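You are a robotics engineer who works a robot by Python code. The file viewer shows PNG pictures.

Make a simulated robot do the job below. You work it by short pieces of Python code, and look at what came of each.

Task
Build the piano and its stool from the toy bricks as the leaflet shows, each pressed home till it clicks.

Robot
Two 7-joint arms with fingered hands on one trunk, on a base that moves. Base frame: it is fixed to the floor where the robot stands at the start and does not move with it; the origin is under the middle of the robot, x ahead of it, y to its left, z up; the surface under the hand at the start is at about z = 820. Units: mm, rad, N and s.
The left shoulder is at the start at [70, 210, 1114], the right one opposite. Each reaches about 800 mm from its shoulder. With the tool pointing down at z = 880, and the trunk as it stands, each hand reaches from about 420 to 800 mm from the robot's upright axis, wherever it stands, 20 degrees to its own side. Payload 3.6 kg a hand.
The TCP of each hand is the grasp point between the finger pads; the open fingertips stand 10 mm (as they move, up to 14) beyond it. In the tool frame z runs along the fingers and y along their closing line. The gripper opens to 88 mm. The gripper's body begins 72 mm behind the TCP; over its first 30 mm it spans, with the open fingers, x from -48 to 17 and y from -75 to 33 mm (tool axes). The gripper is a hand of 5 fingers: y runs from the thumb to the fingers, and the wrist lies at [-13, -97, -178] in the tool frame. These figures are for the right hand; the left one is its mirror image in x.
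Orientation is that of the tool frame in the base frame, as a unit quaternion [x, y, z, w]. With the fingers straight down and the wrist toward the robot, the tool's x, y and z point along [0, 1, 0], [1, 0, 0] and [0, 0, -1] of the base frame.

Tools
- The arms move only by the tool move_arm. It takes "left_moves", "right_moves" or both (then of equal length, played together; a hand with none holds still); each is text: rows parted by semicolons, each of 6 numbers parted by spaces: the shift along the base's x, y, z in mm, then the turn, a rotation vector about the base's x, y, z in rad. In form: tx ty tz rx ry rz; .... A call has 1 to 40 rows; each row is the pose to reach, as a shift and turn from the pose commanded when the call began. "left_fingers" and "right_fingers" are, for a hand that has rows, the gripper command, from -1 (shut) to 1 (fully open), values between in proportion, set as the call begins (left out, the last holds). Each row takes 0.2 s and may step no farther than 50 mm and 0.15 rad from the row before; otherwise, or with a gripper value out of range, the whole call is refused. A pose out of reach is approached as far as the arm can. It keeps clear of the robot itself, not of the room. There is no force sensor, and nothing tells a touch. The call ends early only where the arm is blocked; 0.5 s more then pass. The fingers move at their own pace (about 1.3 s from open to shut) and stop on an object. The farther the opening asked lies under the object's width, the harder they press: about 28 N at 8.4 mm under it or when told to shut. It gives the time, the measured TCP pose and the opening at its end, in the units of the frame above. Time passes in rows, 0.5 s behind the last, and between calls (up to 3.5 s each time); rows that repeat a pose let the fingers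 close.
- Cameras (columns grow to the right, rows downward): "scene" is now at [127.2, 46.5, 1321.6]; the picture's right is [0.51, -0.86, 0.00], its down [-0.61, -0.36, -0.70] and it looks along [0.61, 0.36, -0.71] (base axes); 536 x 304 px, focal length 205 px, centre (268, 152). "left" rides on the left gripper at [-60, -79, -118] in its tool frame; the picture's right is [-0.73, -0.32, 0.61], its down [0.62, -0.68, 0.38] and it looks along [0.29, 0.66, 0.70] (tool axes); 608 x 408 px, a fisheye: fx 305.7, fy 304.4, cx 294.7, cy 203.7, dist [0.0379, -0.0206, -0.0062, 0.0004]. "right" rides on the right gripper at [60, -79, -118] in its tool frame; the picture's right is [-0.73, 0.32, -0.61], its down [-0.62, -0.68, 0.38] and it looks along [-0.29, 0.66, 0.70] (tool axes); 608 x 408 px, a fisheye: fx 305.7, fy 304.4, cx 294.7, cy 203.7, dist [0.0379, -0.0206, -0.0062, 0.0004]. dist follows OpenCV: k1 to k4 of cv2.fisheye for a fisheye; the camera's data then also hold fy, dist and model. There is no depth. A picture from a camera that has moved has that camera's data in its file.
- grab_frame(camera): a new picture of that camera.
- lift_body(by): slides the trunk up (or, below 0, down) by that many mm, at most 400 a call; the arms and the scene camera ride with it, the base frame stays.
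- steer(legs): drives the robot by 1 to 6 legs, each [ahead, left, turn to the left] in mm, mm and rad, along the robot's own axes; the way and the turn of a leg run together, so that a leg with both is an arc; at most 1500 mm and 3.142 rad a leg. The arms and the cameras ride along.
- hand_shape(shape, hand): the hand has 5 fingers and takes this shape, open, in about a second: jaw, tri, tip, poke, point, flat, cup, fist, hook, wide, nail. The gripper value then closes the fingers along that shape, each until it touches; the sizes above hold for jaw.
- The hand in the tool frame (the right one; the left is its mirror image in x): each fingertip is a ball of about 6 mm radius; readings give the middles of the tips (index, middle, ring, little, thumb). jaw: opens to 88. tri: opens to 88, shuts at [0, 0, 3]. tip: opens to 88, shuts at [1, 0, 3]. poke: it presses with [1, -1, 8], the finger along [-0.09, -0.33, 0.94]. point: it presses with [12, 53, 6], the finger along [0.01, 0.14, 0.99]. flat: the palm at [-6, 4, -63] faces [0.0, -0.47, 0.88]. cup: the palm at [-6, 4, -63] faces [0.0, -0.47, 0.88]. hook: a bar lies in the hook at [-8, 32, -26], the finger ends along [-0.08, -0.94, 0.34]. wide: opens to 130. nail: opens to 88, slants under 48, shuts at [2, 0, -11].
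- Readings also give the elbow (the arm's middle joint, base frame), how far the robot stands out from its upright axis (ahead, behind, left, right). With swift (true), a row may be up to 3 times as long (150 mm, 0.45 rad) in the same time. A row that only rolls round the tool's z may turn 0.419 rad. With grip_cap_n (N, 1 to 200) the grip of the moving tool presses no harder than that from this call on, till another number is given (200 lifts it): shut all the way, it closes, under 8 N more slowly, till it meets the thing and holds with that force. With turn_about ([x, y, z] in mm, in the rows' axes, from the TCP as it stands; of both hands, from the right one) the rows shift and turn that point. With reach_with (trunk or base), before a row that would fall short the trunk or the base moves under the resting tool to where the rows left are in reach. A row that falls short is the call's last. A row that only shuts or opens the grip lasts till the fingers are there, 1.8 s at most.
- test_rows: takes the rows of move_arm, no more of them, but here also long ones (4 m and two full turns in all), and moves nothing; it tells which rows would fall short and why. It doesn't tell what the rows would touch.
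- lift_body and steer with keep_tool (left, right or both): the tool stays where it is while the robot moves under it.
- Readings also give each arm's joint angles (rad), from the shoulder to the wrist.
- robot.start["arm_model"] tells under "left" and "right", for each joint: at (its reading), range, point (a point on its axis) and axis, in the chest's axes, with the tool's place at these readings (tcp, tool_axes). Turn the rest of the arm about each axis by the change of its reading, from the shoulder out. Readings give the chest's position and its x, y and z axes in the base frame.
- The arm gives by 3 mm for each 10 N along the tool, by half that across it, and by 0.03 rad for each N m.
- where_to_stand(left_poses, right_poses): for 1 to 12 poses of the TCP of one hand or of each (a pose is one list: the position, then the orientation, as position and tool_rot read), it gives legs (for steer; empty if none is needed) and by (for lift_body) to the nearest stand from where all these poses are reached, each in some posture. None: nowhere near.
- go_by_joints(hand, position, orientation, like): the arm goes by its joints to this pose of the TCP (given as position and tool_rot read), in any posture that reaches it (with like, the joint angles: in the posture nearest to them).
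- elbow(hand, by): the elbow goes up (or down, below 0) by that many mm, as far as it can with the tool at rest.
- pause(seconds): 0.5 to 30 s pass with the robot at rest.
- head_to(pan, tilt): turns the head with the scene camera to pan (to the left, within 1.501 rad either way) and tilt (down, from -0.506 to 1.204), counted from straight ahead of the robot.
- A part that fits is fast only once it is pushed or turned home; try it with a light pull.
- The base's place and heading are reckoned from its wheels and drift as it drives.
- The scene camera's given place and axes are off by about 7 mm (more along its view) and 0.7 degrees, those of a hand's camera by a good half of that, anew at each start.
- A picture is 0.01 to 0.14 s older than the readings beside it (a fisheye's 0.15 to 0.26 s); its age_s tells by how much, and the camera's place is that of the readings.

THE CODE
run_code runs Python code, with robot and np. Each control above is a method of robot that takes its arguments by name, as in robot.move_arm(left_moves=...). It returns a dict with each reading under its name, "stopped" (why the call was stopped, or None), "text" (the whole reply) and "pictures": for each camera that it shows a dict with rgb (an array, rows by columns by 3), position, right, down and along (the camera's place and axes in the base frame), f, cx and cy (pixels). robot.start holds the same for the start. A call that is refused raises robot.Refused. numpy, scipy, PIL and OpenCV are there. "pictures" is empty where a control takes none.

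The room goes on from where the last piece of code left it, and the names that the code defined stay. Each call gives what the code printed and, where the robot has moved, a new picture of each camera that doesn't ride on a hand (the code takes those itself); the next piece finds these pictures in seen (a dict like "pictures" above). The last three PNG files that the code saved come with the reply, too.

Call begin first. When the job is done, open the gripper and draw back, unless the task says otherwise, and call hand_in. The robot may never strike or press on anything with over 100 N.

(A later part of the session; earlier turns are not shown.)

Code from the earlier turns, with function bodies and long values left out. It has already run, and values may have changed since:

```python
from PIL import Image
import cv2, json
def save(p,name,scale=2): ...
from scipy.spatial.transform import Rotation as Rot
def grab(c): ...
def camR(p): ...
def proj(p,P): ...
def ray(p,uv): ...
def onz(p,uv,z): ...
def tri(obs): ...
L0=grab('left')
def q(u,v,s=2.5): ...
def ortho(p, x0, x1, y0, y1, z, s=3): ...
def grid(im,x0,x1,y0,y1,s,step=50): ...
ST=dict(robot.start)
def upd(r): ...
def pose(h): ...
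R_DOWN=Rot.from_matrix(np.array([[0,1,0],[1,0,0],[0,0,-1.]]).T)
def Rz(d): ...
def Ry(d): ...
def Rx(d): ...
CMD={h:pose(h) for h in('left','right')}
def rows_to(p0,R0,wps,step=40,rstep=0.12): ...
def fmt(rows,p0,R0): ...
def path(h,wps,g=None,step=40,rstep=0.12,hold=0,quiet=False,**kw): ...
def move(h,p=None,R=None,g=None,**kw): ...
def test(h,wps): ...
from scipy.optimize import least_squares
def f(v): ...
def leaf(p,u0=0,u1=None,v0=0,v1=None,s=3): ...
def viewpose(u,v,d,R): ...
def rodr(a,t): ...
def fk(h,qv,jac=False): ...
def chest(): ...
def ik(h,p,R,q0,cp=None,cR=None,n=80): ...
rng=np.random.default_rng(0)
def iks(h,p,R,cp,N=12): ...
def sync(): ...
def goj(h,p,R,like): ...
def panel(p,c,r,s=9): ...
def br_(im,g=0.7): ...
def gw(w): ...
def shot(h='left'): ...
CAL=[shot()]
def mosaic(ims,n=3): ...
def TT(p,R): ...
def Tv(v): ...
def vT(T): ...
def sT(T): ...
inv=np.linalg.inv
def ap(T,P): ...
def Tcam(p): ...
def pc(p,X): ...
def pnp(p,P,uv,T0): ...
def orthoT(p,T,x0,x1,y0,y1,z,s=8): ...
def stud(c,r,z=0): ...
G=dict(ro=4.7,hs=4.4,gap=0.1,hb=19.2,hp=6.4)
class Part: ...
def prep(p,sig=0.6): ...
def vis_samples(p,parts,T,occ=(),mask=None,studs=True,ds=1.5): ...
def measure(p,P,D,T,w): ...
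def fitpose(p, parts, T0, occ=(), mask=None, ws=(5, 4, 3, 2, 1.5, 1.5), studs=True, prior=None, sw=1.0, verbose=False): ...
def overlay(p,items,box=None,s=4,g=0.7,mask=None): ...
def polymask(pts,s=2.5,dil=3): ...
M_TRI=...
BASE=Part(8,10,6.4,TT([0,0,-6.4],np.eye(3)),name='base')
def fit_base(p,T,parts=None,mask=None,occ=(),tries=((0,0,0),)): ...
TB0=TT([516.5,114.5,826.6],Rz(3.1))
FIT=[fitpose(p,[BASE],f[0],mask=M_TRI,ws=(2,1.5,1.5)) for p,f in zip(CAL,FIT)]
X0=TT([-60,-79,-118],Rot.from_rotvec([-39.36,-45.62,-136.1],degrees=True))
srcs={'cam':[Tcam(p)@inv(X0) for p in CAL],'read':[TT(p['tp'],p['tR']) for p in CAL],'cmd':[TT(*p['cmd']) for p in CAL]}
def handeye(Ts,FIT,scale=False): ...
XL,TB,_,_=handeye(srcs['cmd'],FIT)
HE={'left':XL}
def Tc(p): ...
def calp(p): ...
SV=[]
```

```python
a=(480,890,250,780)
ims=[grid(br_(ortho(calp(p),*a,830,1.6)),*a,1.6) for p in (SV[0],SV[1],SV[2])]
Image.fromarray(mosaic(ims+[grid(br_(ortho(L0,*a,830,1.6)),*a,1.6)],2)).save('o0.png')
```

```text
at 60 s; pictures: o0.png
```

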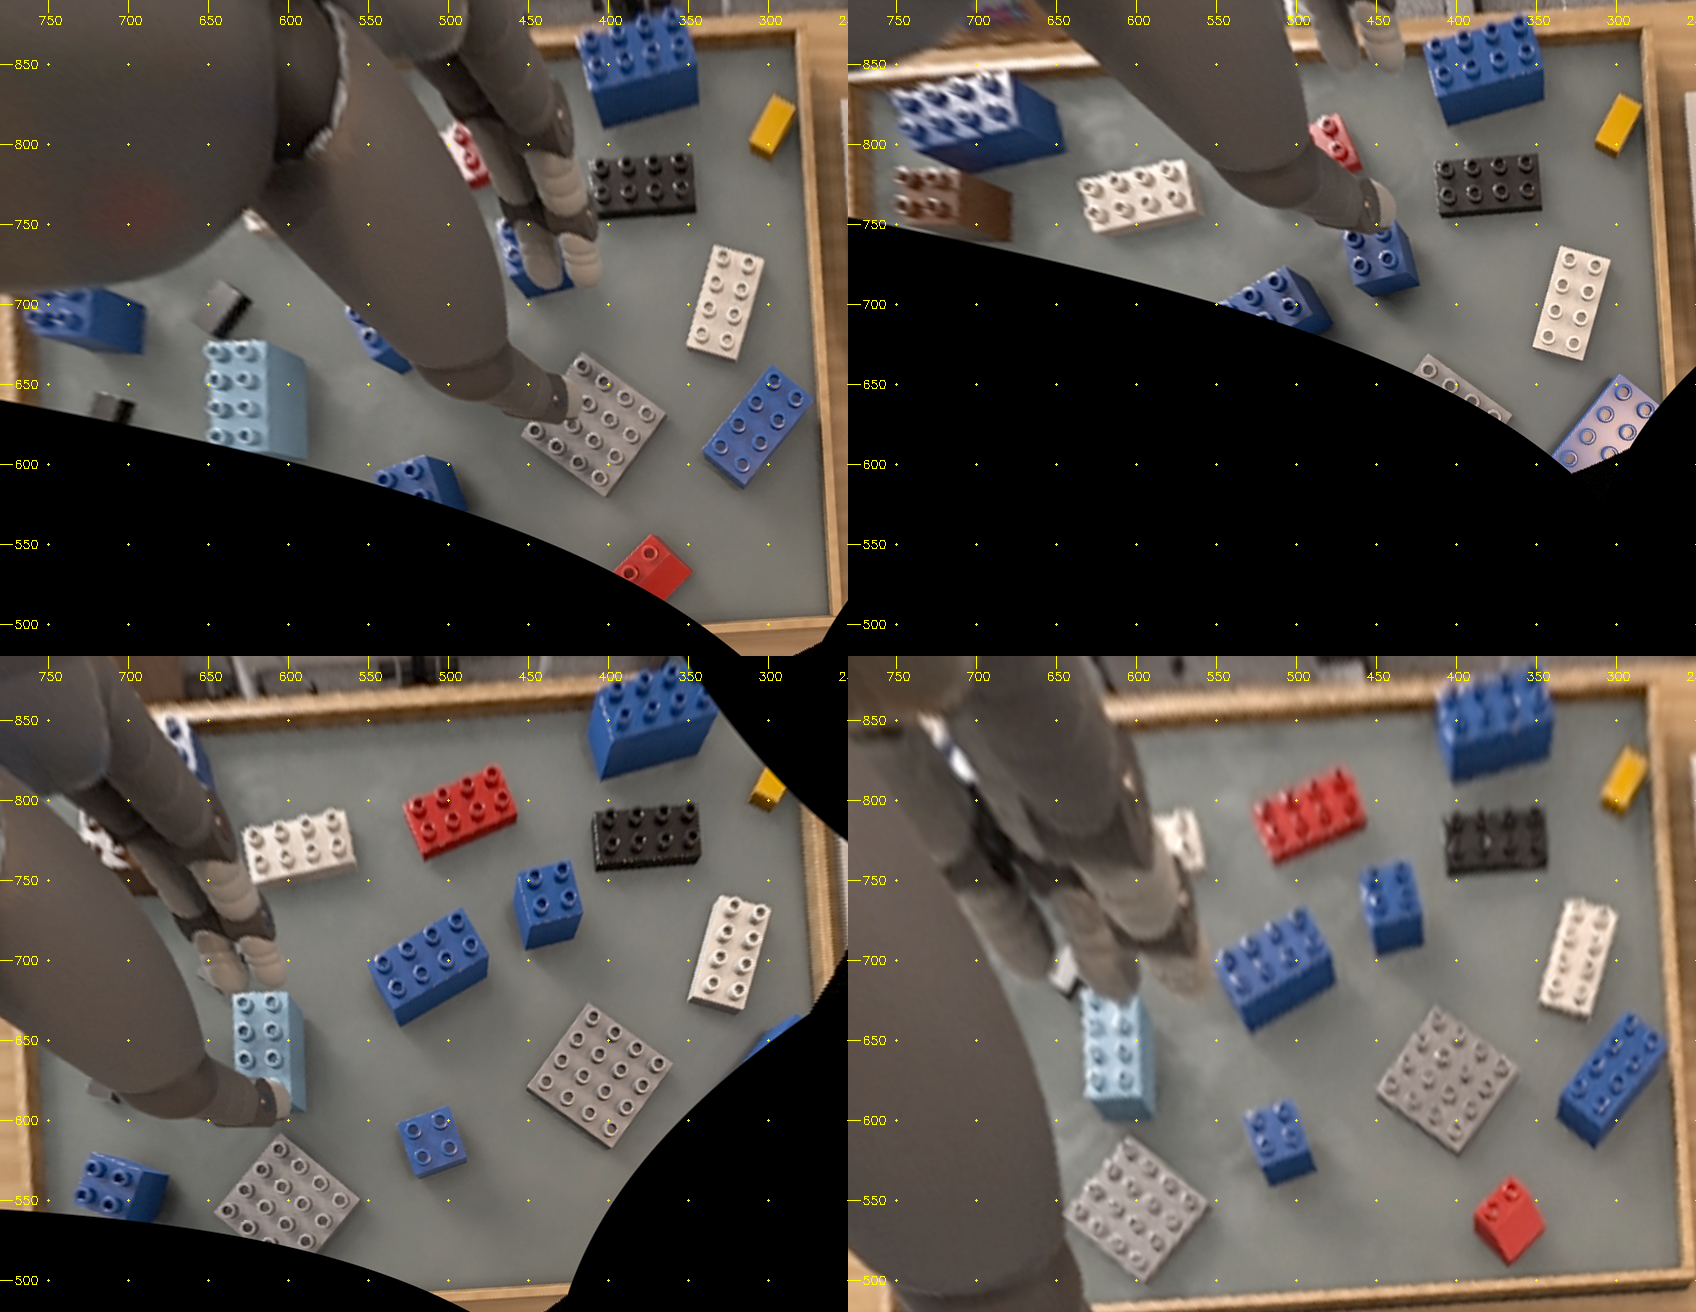

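```python
def B4(): return Part(2,4,19.2)
def B2(): return Part(2,2,19.2)
def P4(): return Part(2,4,6.4)
def P16(): return Part(4,4,6.4)
def TL(): return Part(1,2,6.4,studs=False)
def SL(): return Part(2,2,19.2,slope=True)
INV={'b4a':(B4(),622,308,53),'b4b':(B4(),688,508,27),'b4c':(B4(),832,380,14),'b4d':(B4(),812,685,14),'b2a':(B2(),583,507,20),'b2b':(B2(),725,440,12),'b2c':(B2(),553,693,-12),'b2d':(B2(),688,703,-5),'brown':(B2(),757,692,0),'lb':(B4(),637,605,90),'g1':(P16(),625,406,-38),'g2':(P16(),545,601,-40),'w1':(P4(),702,326,75),'w2':(P4(),768,593,11),'bp':(P4(),775,378,3),'rp':(P4(),791,493,20),'or':(TL(),811,298,65),'t1':(TL(),697,638,50),'t2':(TL(),630,708,80),'sl':(SL(),533,372,50)}
ZT=824.
def fit_flat(p,part,Tw,mask=None,sz=3,tries=8,spread=4,Tcw=None,sr=6,tilt=0.008):
    C=Tc(p) if Tcw is None else Tcw; best=None
    for i in range(tries):
        d=np.r_[rng.normal(0,spread,2),0,0,0,np.radians(rng.normal(0,sr))]*(i>0)
        T0=inv(C)@Tw
        try:
            T,inf=fitpose(p,[part],T0@Tv(d),mask=mask,studs=False,ws=(10,7,5,3),prior=(T0,[15,15,sz/3,tilt/3,tilt/3,.3]))
            T,inf=fitpose(p,[part],T,mask=mask,ws=(3,2,1.5,1.5),prior=(T0,[15,15,sz,tilt,tilt,.3]))
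        except Exception as e: continue
        if best is None or inf['inl']>best[1]['inl']: best=(T,inf)
    return C@best[0],best[1],best[0]
WP={k:TT([v[1],v[2],ZT],Rz(v[3])) for k,v in INV.items()}
for i,ks in [(0,['b4a','w1','bp','or','b4c']),(1,['w1','bp','or','b4c','w2','b4d']),(2,['b4b','b2a','b2b','g1','rp','lb','b2c'])]:
    p=SV[i]; items=[]
    for k in ks:
        Tw,inf,T=fit_flat(p,INV[k][0],WP[k],M_TRI); print(i,k,sT(Tw),inf['n'],round(inf['inl'],2),round(inf['rms'],2),inf['sd'][:3])
        items.append((pc(p,ap(T,inf['P'])),(255,0,255)))
        if inf['inl']>0.6: WP[k]=TT(Tw[:3,3],Rz(Rot.from_matrix(Tw[:3,:3]).as_euler('xyz',degrees=True)[2]))
    Image.fromarray(overlay(p,items,(130,0,608,408),3)).save('o%d.png'%i)
```

```text
0 b4a [618.7  307.35 827.36] rot [-0.08  0.06 50.95] 360 0.67 0.27 [0.14 0.2  0.53]
0 w1 [697.93 326.63 828.1 ] rot [-0.14 -0.23 74.41] 331 0.79 0.23 [0.2  0.59 0.87]
0 bp [773.78 377.87 825.56] rot [0.03 0.02 3.81] 283 0.79 0.28 [1.28 0.18 1.22]
0 or [811.53 297.1  824.75] rot [-0.01 -0.06 63.76] 96 0.69 0.28 [1.03 2.58 2.29]
0 b4c [835.56 377.81 827.28] rot [ 0.02 -0.26 15.06] 305 0.79 0.27 [1.34 0.24 0.96]
1 w1 [698.26 328.22 829.44] rot [-0.04  0.02 74.51] 292 0.79 0.19 [0.08 0.23 0.57]
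1 bp [773.73 379.29 826.23] rot [-0.04 -0.08  4.39] 303 0.85 0.27 [0.53 0.13 0.72]
1 or [811.54 298.9  825.64] rot [-0.11 -0.08 62.65] 96 0.71 0.32 [0.49 1.72 1.95]
1 b4c [836.92 379.83 827.15] rot [ 0.03 -0.15 15.48] 308 0.75 0.29 [0.75 0.19 0.71]
1 w2 [764.77 593.53 827.86] rot [ 0.04 -0.33 12.05] 306 0.74 0.21 [1.21 1.42 1.31]
1 b4d [805.9  683.36 826.44] rot [ 0.1  -0.3  12.46] 326 0.79 0.27 [1.41 1.69 1.13]
2 b4b [689.19 511.02 826.81] rot [-0.14 -0.19 29.91] 353 0.85 0.22 [0.39 0.19 0.57]
2 b2a [583.5  508.54 826.65] rot [-0.12  0.2  19.61] 194 0.84 0.23 [0.21 0.15 0.82]
2 b2b [728.96 439.31 824.65] rot [ 0.03 -0.09 13.83] 217 0.75 0.24 [0.84 0.47 1.04]
2 g1 [625.85 406.96 828.83] rot [ -0.12  -0.02 -36.01] 499 0.85 0.21 [0.26 0.08 0.45]
2 rp [795.65 492.05 822.75] rot [-0.1   0.   21.98] 316 0.69 0.33 [1.15 0.47 1.07]
2 lb [636.92 606.78 827.3 ] rot [ 0.01 -0.1  91.89] 209 0.91 0.16 [0.5  0.55 0.95]
2 b2c [555.76 699.24 824.06] rot [ -0.02   0.14 -18.23] 172 0.62 0.37 [0.34 1.65 1.71]
at 60 s; pictures: o0.png, o1.png, o2.png
```

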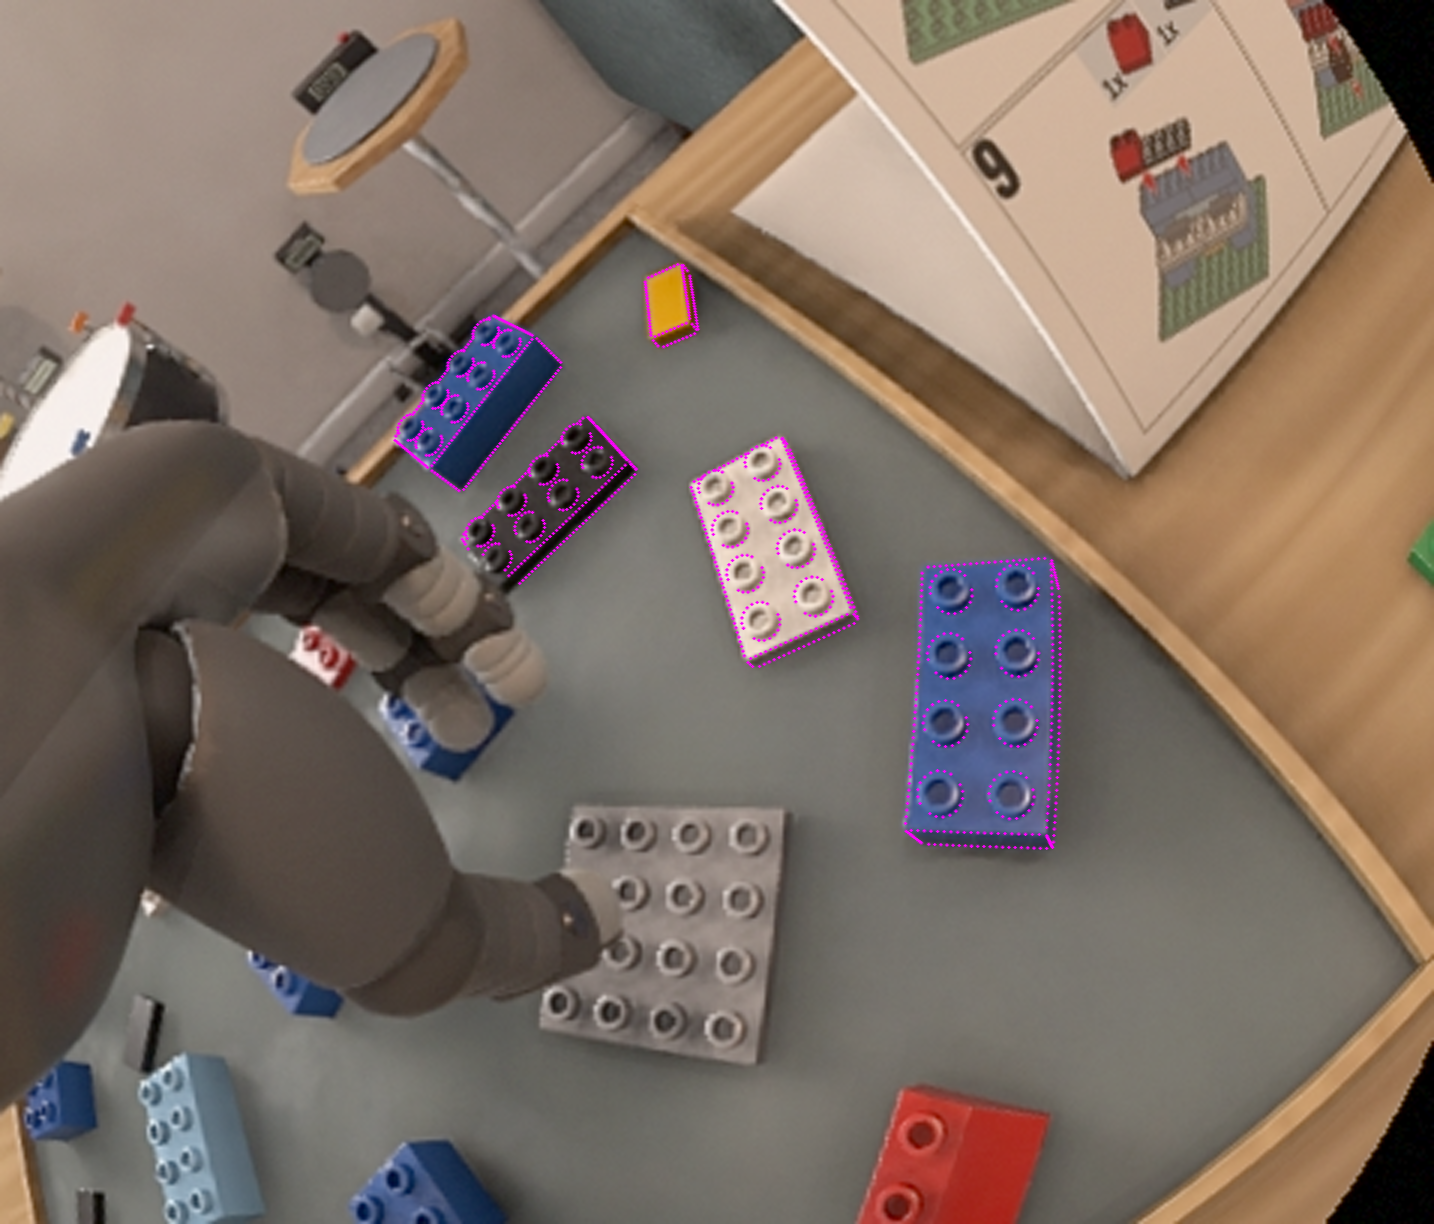

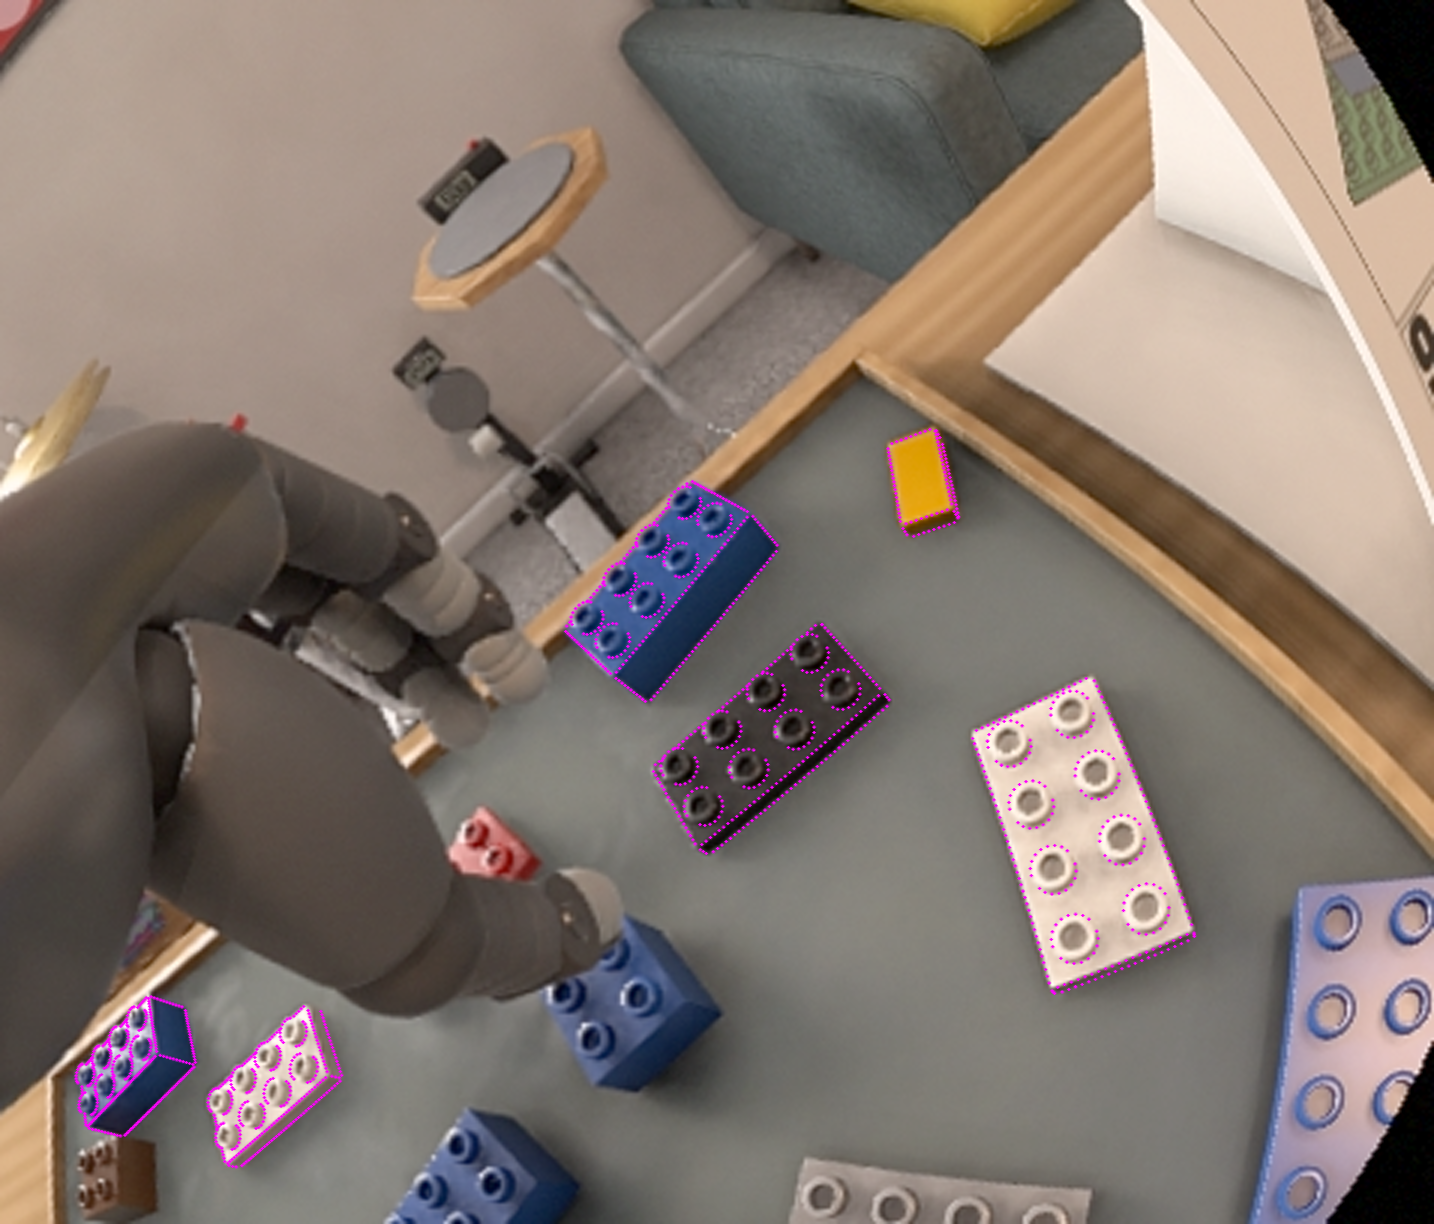

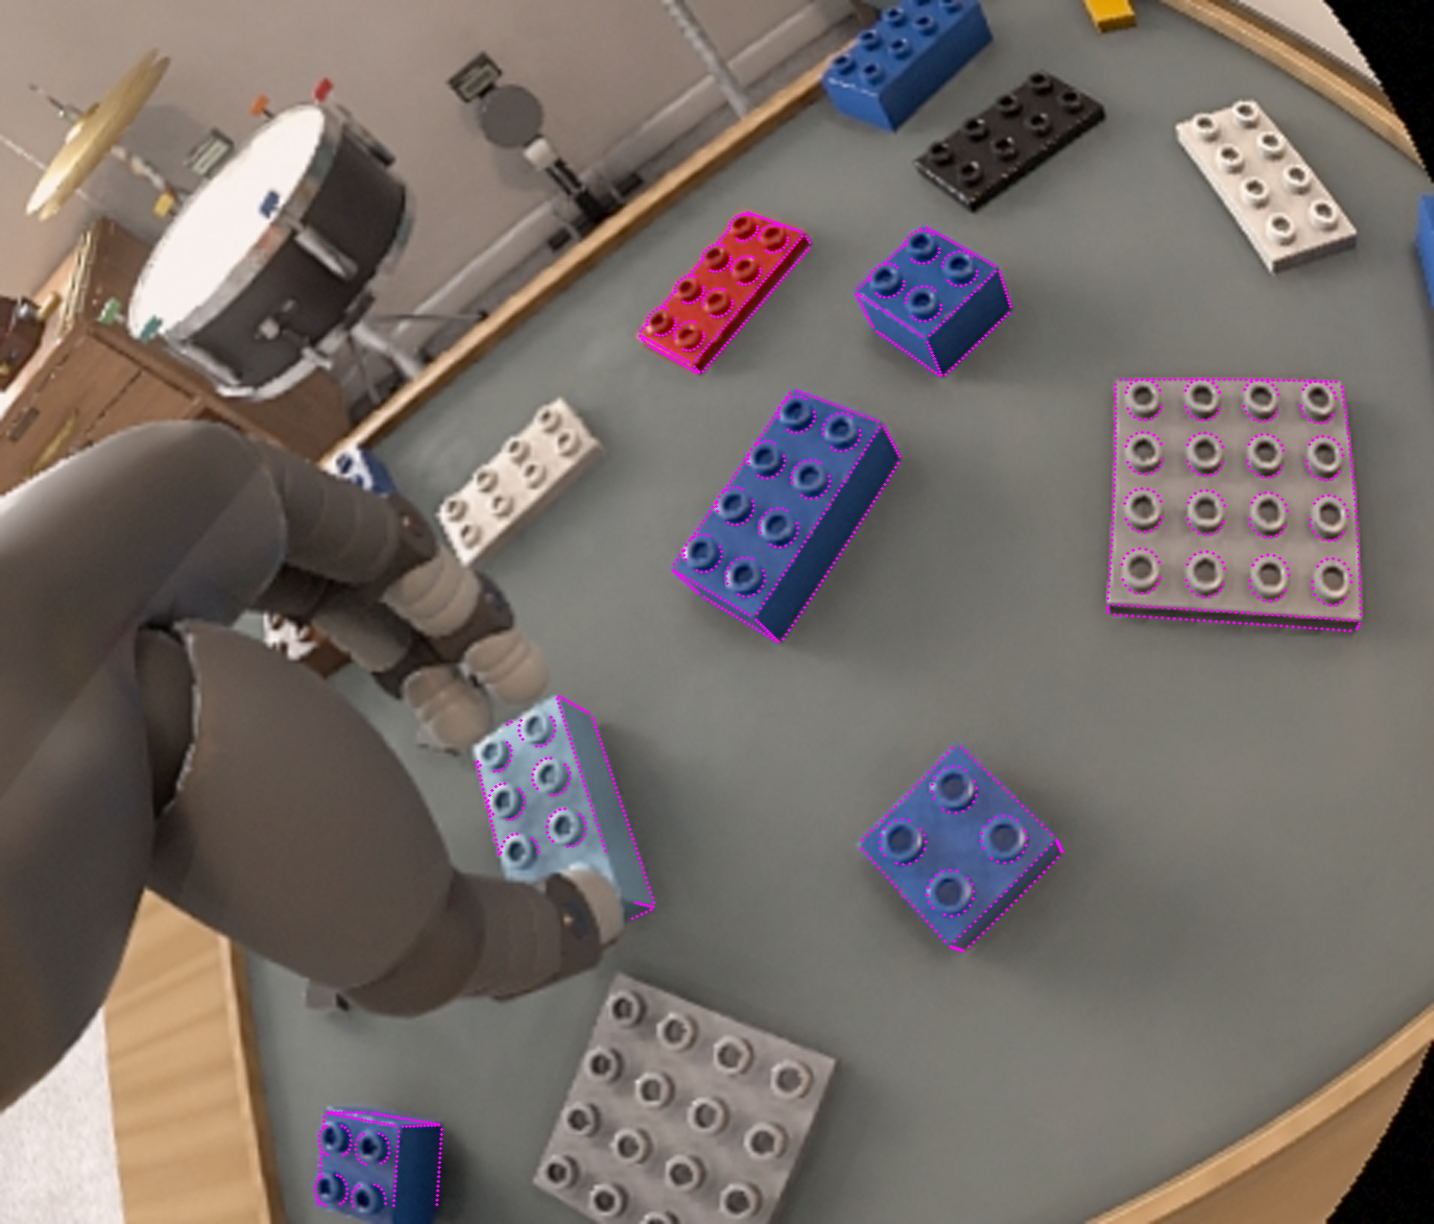

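```python
move('left',(480,330,930),R_DOWN)
ims=[];SH={}
for sh in('nail','tip'):
    r=upd(robot.hand_shape(shape=sh,hand='left')); print(sh,ST['left_grip_width'],ST['left_fingertips'])
    for w in(64,48,40,32,16,0):
        move('left',g=gw(w),hold=5,quiet=True); p=shot(); SH[sh,w]=p; print(w,ST['left_grip_width'],p['tips'][[0,1,4]].tolist())
        if w in(48,32,16):
            tips=ap(inv(XL),p['tips']); ims.append(overlay(p,[(pc(p,tips),(255,0,255))],(200,140,400,350),3))
Image.fromarray(mosaic(ims,3)).save('o0.png')
```

```text
left at [478.7 331.7 931. ] err [-1.3  1.7  1. ] roterr(deg) [ 0.16 -0.16 -0.  ] w 33.0
nail 82.6 [[-0.9, 49.0, 1.8], [7.4, -3.2, -36.2], [21.2, -5.4, -46.2], [29.4, -6.5, -51.5], [0.2, -49.9, 1.8]]
64 64.1 [[0.1, 38.0, -0.9], [7.7, -3.1, -40.0], [0.6, -39.0, -2.0]]
48 48.0 [[-1.1, 29.8, -11.0], [7.7, -3.1, -40.0], [-0.1, -31.9, -12.1]]
40 39.5 [[-1.2, 25.4, -9.4], [6.7, -3.2, -38.5], [0.0, -26.0, -10.8]]
32 31.7 [[-1.3, 22.5, -10.2], [7.2, -3.6, -39.8], [-1.2, -23.3, -10.9]]
16 15.5 [[-2.5, 14.2, -11.1], [6.8, -3.5, -39.2], [-2.1, -14.8, -10.5]]
0 0.0 [[-3.6, 1.5, -11.5], [6.6, -1.9, -48.5], [-2.4, -5.6, -12.1]]
tip 76.3 [[-0.9, 47.4, 2.1], [7.0, -2.8, -39.8], [20.8, -6.0, -47.8], [30.2, -7.0, -53.9], [-0.1, -47.2, 1.6]]
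64 64.9 [[-0.3, 36.7, 4.1], [6.9, -2.3, -39.3], [0.5, -39.2, 2.4]]
48 46.8 [[0.1, 29.6, 3.9], [6.9, -2.3, -39.3], [0.6, -30.2, 2.2]]
40 40.0 [[0.0, 26.4, 2.9], [6.9, -2.3, -39.3], [-0.1, -26.6, 2.1]]
32 30.2 [[0.3, 21.7, 4.6], [6.9, -2.3, -39.3], [0.9, -23.2, 3.3]]
16 14.5 [[0.6, 13.7, 4.1], [6.9, -2.3, -39.3], [-0.4, -14.5, 1.9]]
0 0.1 [[-4.2, -11.2, -2.0], [7.5, -1.4, -45.2], [4.7, 5.8, -2.2]]
at 87 s; pictures: scene, o0.png
```

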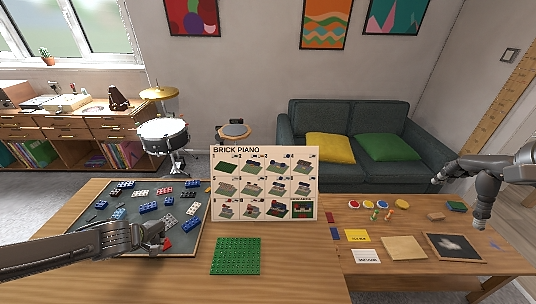

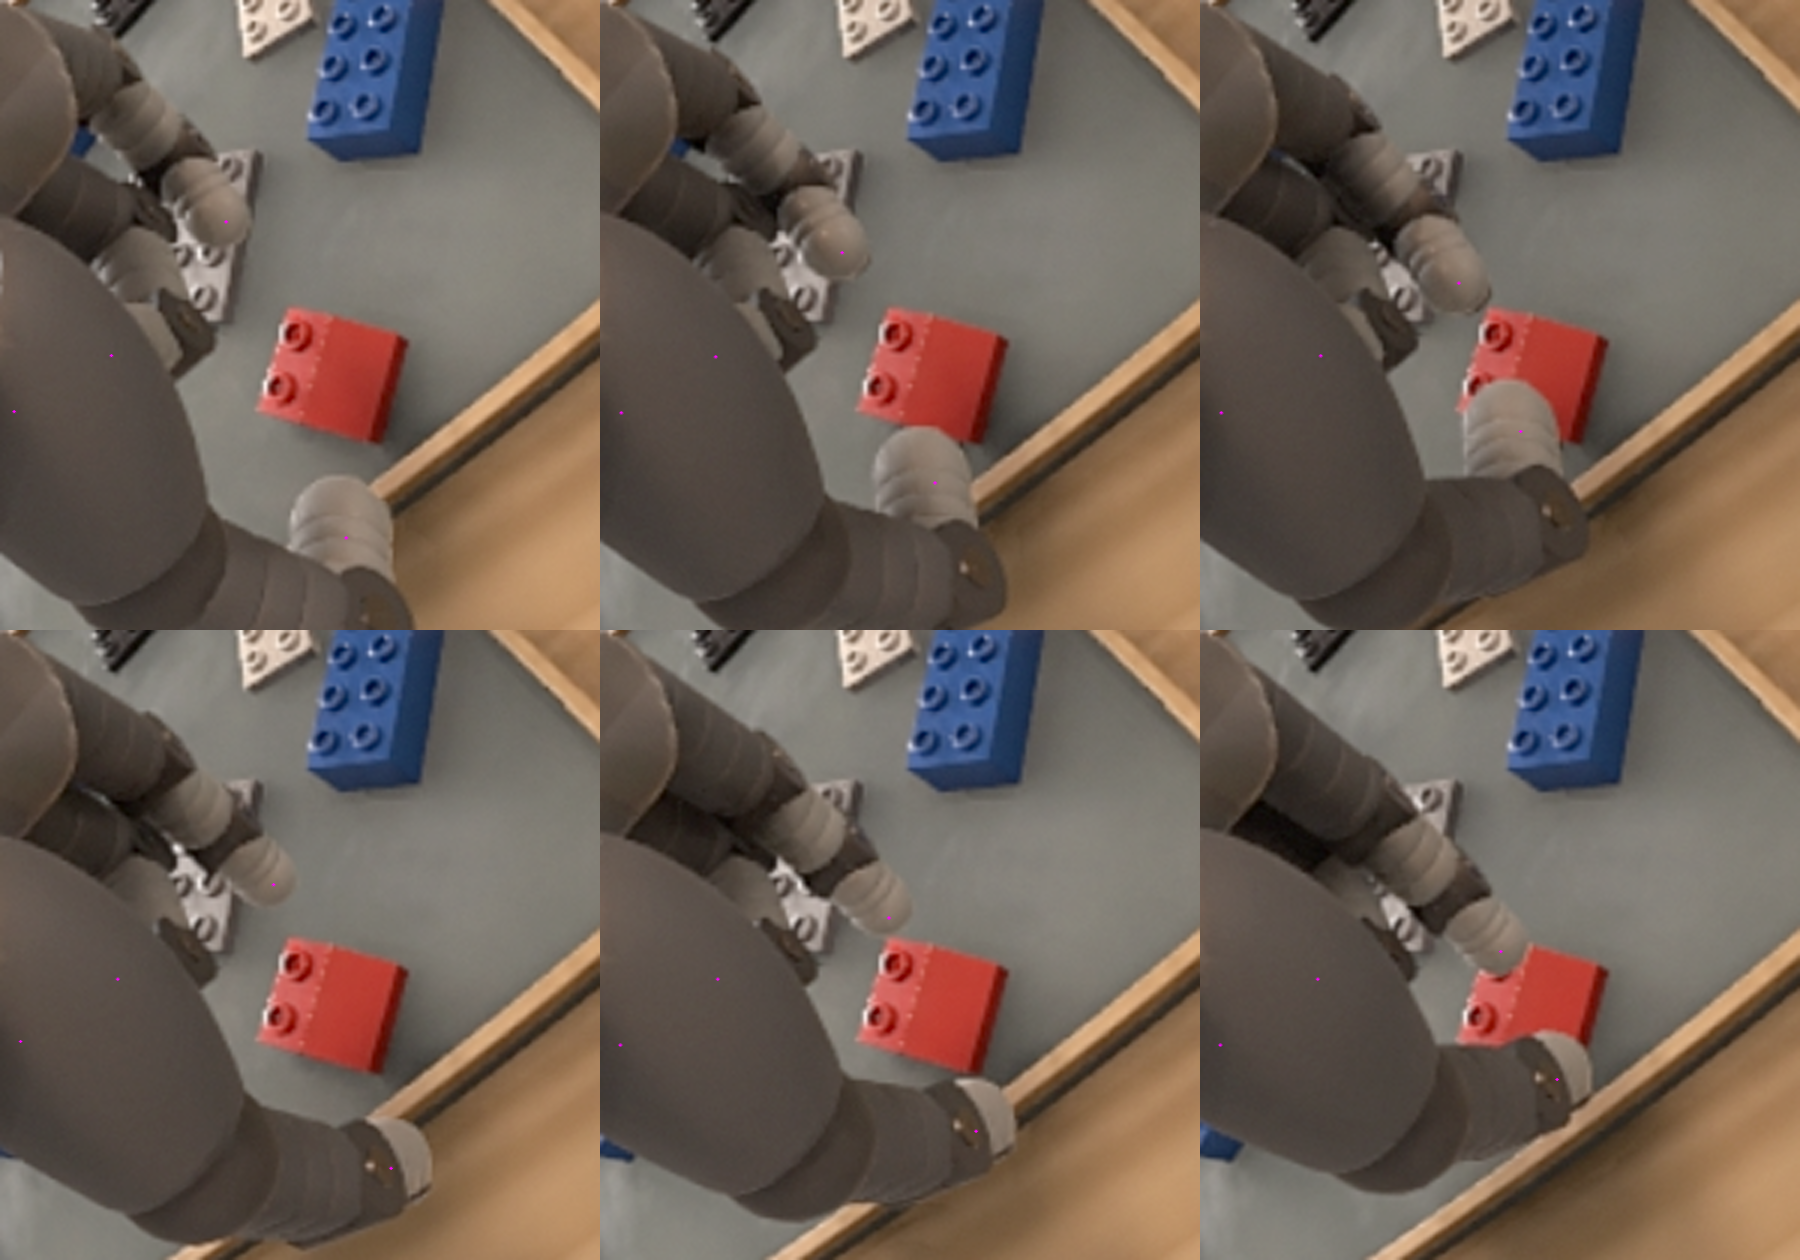

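```python
move('left',g=gw(46),hold=3,quiet=True)
r=upd(robot.hand_shape(shape='tri',hand='left'))
move('left',g=gw(46),hold=3,quiet=True)
def yawof(T): return Rot.from_matrix(T[:3,:3]).as_euler('xyz',degrees=True)[2]
print(ST['left_joint angles'],ST['chest position'])
for k in('b4a','b4b'):
    Tw=WP[k]; R_=Rz(yawof(Tw))*R_DOWN; c=Tw[:3,3]
    print(k,test('left',[((c[0],c[1],890),R_),((c[0],c[1],843),R_)]))
    print(ik('left',(c[0],c[1],843),R_,ST['left_joint angles']))
```

```text
[1.337, 1.279, -1.92, 1.95, 0.562, -0.7, 1.225] [1.4, -0.3, 1290.4]
b4a every row is in reach
left fingertips at the last pose, as now bent (base frame): [[642.0, 326.0, 839.0], [631.0, 335.0, 840.0], [599.0, 316.0, 889.0], [591.0, 322.0, 895.0], [600.0, 285.0, 841.0]]
(array([ 1.08,  0.55, -1.61,  1.02,  0.63, -1.11,  1.76]), np.float64(1.744546297397077e-13), np.float64(0.3043091472111319), array([ 312.1 ,  344.82, 1158.96]))
b4b left hand would fall short: row 1, 2 (row 1: the arm is stretched; short by 29.0 mm and 0.052 rad; the last pose is in reach with the trunk moved by -150.0 mm; with reach_with the robot looks for a place from which the rows are in reach)
left fingertips at the last pose, as now bent (base frame): [[718.0, 519.0, 839.0], [710.0, 532.0, 840.0], [674.0, 526.0, 889.0], [669.0, 535.0, 895.0], [664.0, 497.0, 841.0]]
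(array([ 1.03,  0.5 , -1.64,  0.27,  1.64, -0.41,  0.3 ]), np.float64(98.52970982752262), np.float64(0.2304852764856713), array([ 322.76,  292.26, 1136.87]))
at 92 s; pictures: scene
```

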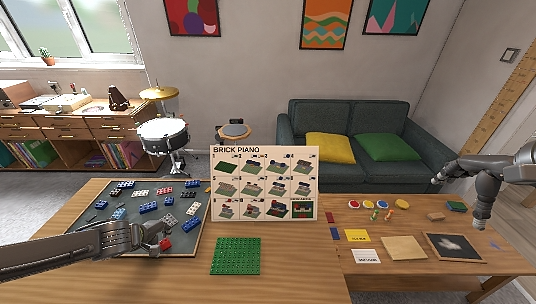

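```python
HAND_BODY=[(0,470),(120,540),(180,480),(440,355),(510,350),(600,385),(620,560),(560,560),(670,660),(700,725),(690,835),(660,845),(570,825),(450,740),(400,850),(305,940),(305,1020),(0,1020)]
M_BODY=polymask(HAND_BODY)
def handmask(p,extra=1.5):
    m=M_BODY.copy(); tips=p['tips']; Xi=inv(HE['left'])
    def caps(a,b,ra,rb):
        for t in np.linspace(0,1,12):
            c=ap(Xi,a+(b-a)*t); r=(ra+(rb-ra)*t+extra)/np.linalg.norm(c)*308
            u=pc(p,c); cv2.circle(m,(int(round(u[0])),int(round(u[1]))),int(round(r)),1,-1)
    for i in(0,1):
        t=tips[i]
        if t[2]<-25: continue
        j1=t+np.array([0,5,-16]); j2=np.array([t[0]*1.3,25+0.55*t[1],-42])
        caps(t,j1,6,7.5); caps(j1,j2,7.5,9)
    t=tips[4]; j1=t+np.array([0,-4,-16]); j2=np.array([2,-16+0.55*t[1],-50])
    caps(t,j1,6.5,8); caps(j1,j2,8,13)
    return m
def look(k,Tw=None,tries=6,spread=2,sr=3,show='o0.png',sz=2):
    p=shot(); m=handmask(p); Tw=WP[k] if Tw is None else Tw
    Tw2,inf,T=fit_flat(p,INV[k][0],Tw,m,tries=tries,spread=spread,sr=sr,sz=sz)
    print(k,sT(Tw2),inf['n'],round(inf['inl'],2),round(inf['rms'],2),inf['sd'][:3])
    if show:
        uv=pc(p,ap(T,inf['P'])); c=uv.mean(0)
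        Image.fromarray(overlay(p,[(uv,(255,0,255))],(c[0]-130,c[1]-110,c[0]+130,c[1]+110),4,mask=m)).save(show)
    return Tw2,inf,p
k='b4a';Tw=WP[k]; R_=Rz(yawof(Tw))*R_DOWN; c=Tw[:3,3]
path('left',[((c[0],c[1],920),R_),((c[0],c[1],868),R_,25)],hold=2)
Tw2,inf,p=look(k); print(p['tips'])
```

```text
left at [618.1 306.9 868.1] err [-0.6  -0.45  0.1 ] roterr(deg) [0.   0.   0.25] w 45.5
b4a [619.49 312.28 826.89] rot [ 0.12 -0.12 51.05] 263 0.77 0.22 [0.29 0.16 0.47]
[[ -7.2  28.9   3.9]
 [  8.1  29.4   2.4]
 [ 20.8  -6.3 -46. ]
 [ 31.2  -6.1 -52.3]
 [  0.1 -29.3   1.7]]
at 94 s; pictures: scene, o0.png
```

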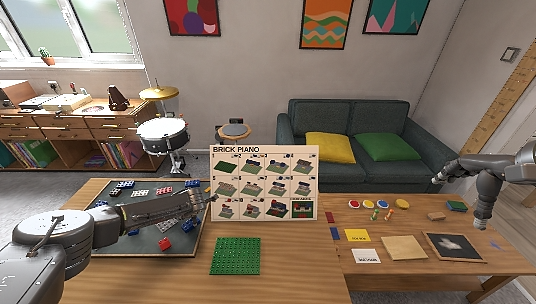

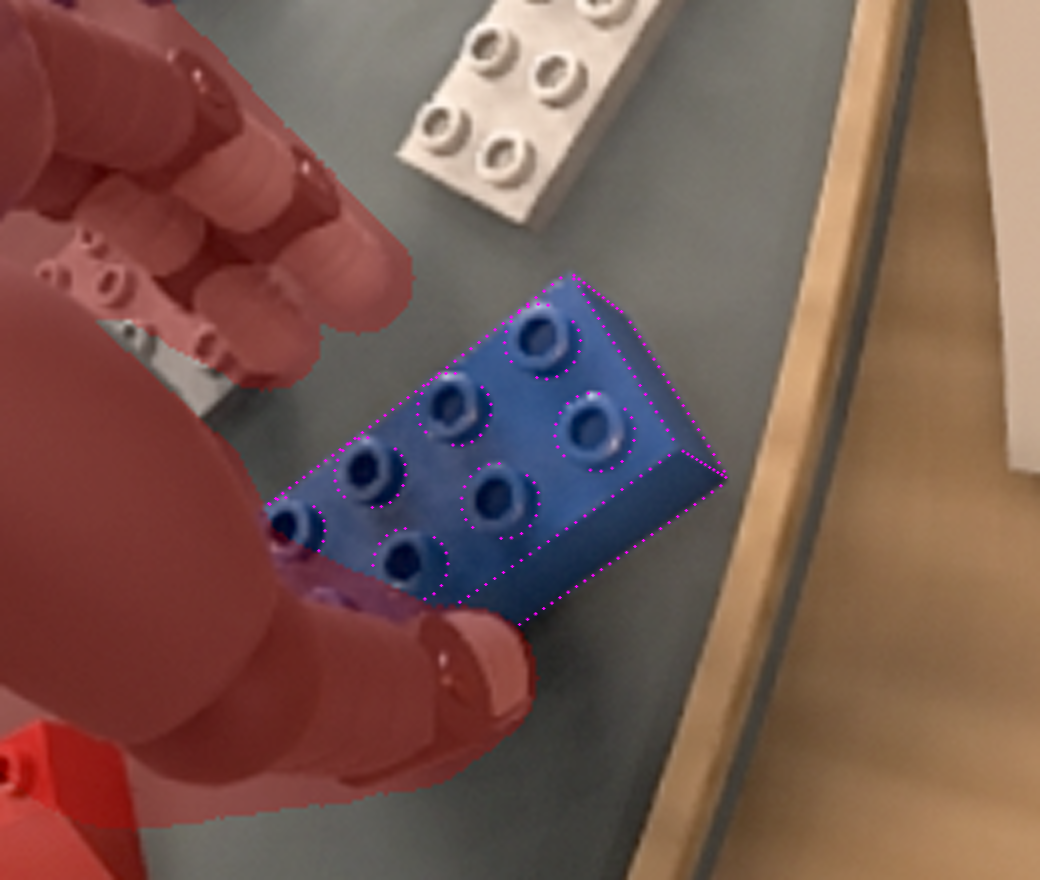

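```python
WP[k]=Tw2; c=Tw2[:3,3]; R_=Rz(yawof(Tw2))*R_DOWN
path('left',[((c[0],c[1],868),R_),((c[0],c[1],c[2]+16),R_,10)],hold=2)
Tw3,inf,p=look(k,show='o1.png')
print('in tool',sT(inv(TT(*CMD['left']))@Tw3))
move('left',g=-1,hold=6,grip_cap_n=15)
Tw4,inf,p=look(k,Tw3,show='o2.png')
print('in tool',sT(inv(TT(*CMD['left']))@Tw4)); print(p['tips'])
```

```text
left at [619.9 310.6 843.8] err [ 0.41 -1.68  0.91] roterr(deg) [ 0.    0.   -0.06] w 45.5
b4a [619.38 311.5  827.66] rot [ 0.12 -0.26 51.07] 225 0.74 0.19 [0.28 0.14 0.44]
in tool [-0.4  -0.67 15.23] rot [-179.88    0.26   89.98]
left at [619.7 311.7 844.4] err [ 0.21 -0.58  1.51] roterr(deg) [ 0.11 -0.04 -0.06] w 12.7
b4a [616.3  308.83 828.26] rot [ 0.18  0.21 47.65] 159 0.72 0.26 [0.33 0.17 0.59]
in tool [ 0.32 -4.68 14.63] rot [-179.82   -0.21   93.41]
[[ -6.3  10.3   4. ]
 [  7.5  10.8   3.3]
 [ 19.9  -6.1 -53. ]
 [ 30.7  -6.3 -58.1]
 [  1.6 -22.7   3.6]]
at 98 s; pictures: scene, o1.png, o2.png
```

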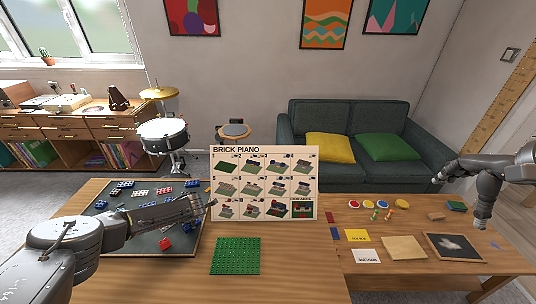

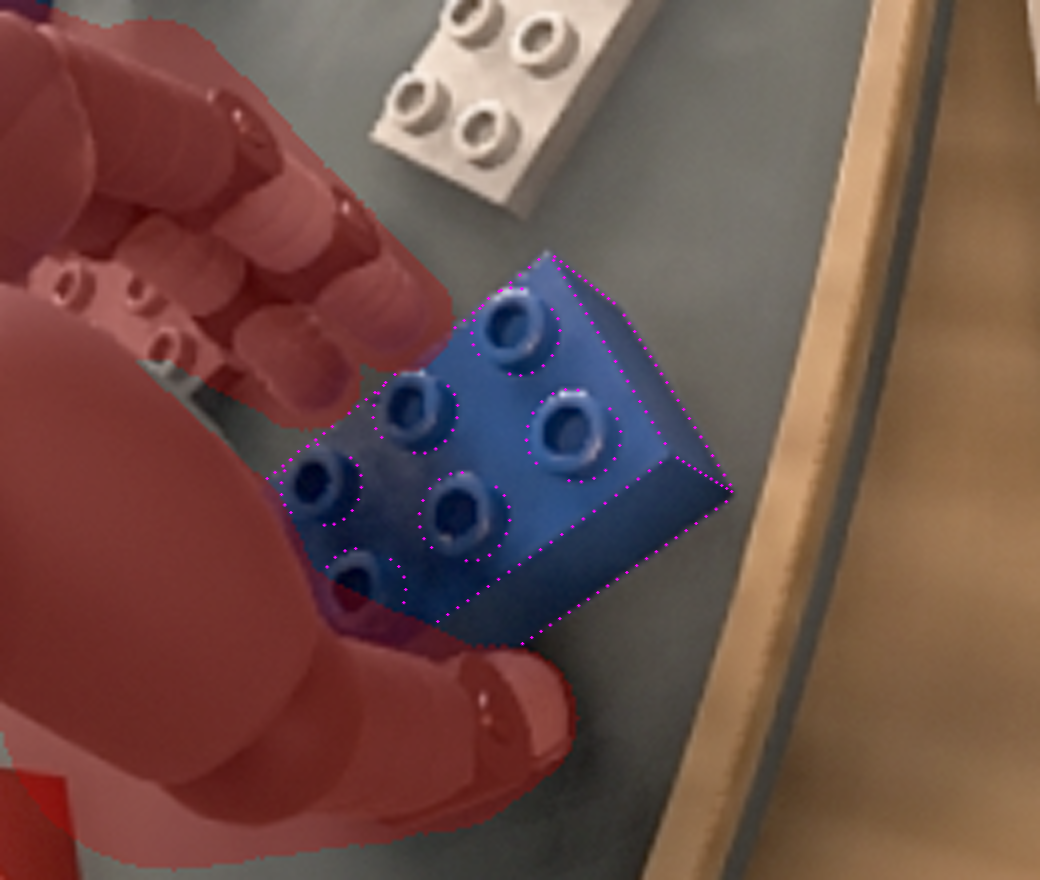

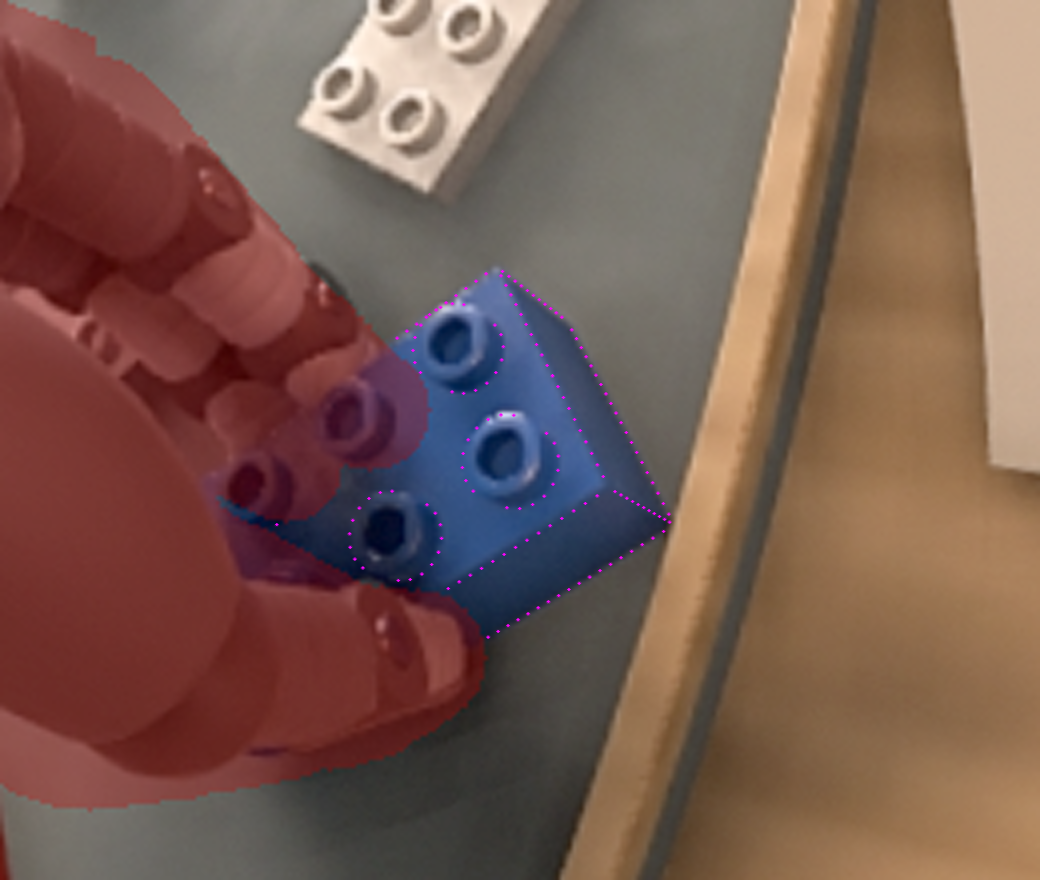

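```python
r=upd(robot.pause(seconds=1)); print(ST['left_grip_width'],ST['left_fingertips'])
Tw4,inf,p=look(k,Tw4,show=None); print('in tool',sT(inv(TT(*CMD['left']))@Tw4))
Image.fromarray(overlay(p,[(pc(p,ap(inv(XL),p['tips'])),(255,0,255))],(180,140,440,370),4)).save('o0.png')
```

```text
11.8 [[-6.3, 10.3, 4.0], [9.0, 10.0, 4.4], [21.4, -3.8, -54.8], [31.7, -4.8, -58.7], [0.9, -22.8, 3.4]]
b4a [615.72 309.02 828.58] rot [ 0.21  0.25 50.61] 158 0.82 0.19 [0.32 0.15 0.58]
in tool [ 0.89 -4.91 14.31] rot [-179.79   -0.25   90.44]
at 99 s; pictures: scene, o0.png
```

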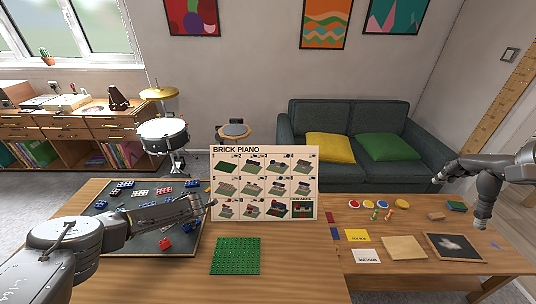

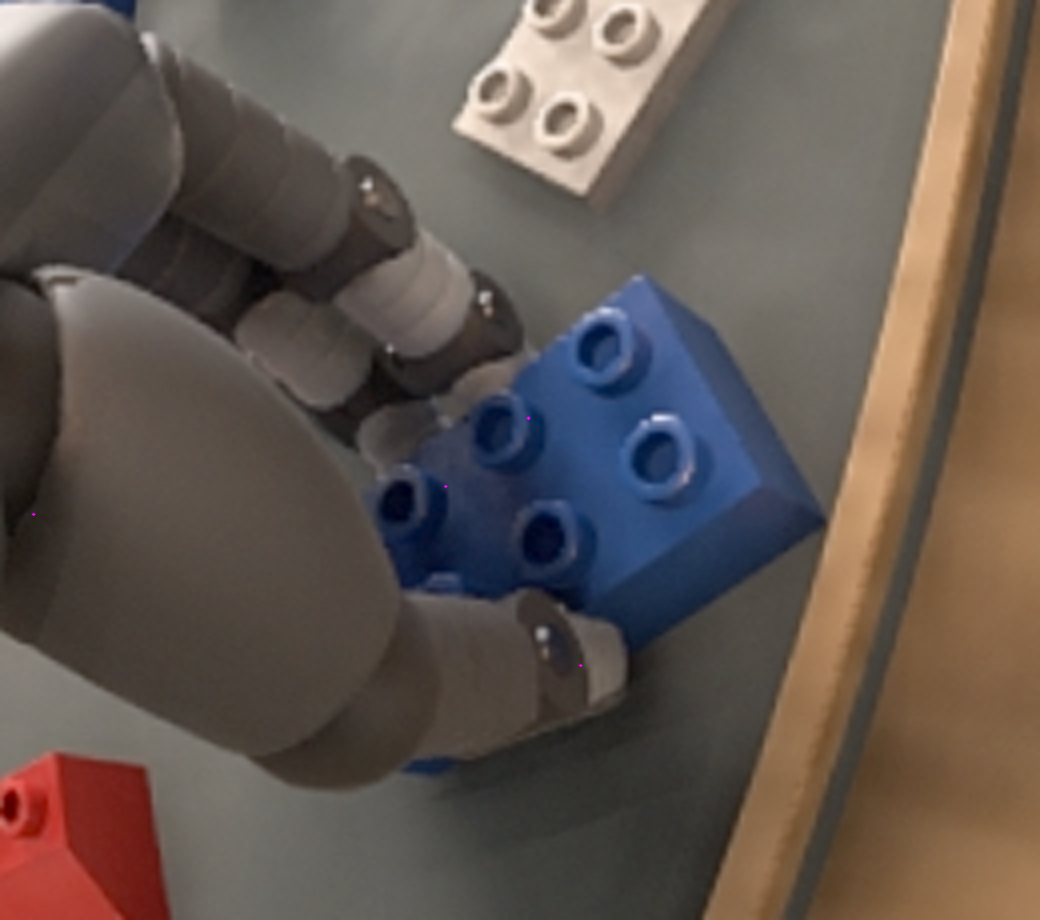

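```python
ims=[]
def rep(tag):
    global Tw4
    Tw4,inf,p=look(k,Tw4,show=None,tries=3); print(tag,ST['left_grip_width'],p['tips'][[0,1,4]].tolist(),'in tool',sT(inv(TT(*CMD['left']))@Tw4))
    ims.append(overlay(p,[(pc(p,ap(inv(XL),p['tips'])),(255,0,255))],(220,160,420,350),3))
for w in(44,36,32,28,24):
    move('left',g=gw(w),hold=8,quiet=True); rep(w)
Image.fromarray(mosaic(ims,3)).save('o0.png')
```

```text
b4a [617.42 310.85 828.69] rot [ 0.21 -0.05 50.21] 214 0.76 0.2 [0.29 0.14 0.43]
44 43.9 [[-6.8, 28.2, 3.6], [6.6, 28.1, 2.7], [0.3, -29.2, 1.9]] in tool [ 0.71 -2.41 14.2 ] rot [-179.79    0.05   90.84]
b4a [615.5  308.55 827.76] rot [ 0.21  0.06 50.59] 196 0.3 0.3 [0.61 0.24 0.86]
36 35.4 [[-7.6, 22.9, 2.9], [7.1, 24.2, 4.3], [0.1, -25.4, 1.2]] in tool [ 0.77 -5.41 15.14] rot [-179.79   -0.06   90.46]
b4a [620.2  313.83 828.5 ] rot [ 0.17 -0.12 51.42] 182 0.79 0.18 [0.33 0.15 0.54]
32 32.5 [[-7.2, 22.3, 2.7], [7.5, 22.2, 2.9], [0.3, -23.1, 2.3]] in tool [ 0.43  1.65 14.4 ] rot [-179.83    0.12   89.64]
b4a [620.45 313.69 827.99] rot [ 0.21 -0.21 49.92] 172 0.82 0.19 [0.34 0.16 0.55]
28 29.1 [[-7.1, 19.6, 4.4], [6.9, 20.2, 3.1], [-0.2, -20.6, 2.5]] in tool [ 0.14  1.7  14.91] rot [-179.79    0.21   91.14]
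b4a [621.02 313.76 826.65] rot [ 0.25 -0.21 50.73] 174 0.81 0.17 [0.33 0.15 0.54]
24 24.8 [[-7.2, 17.9, 3.8], [6.9, 19.8, 3.4], [0.2, -18.3, 2.5]] in tool [-0.26  2.11 16.24] rot [-179.75    0.21   90.33]
at 112 s; pictures: scene, o0.png
```

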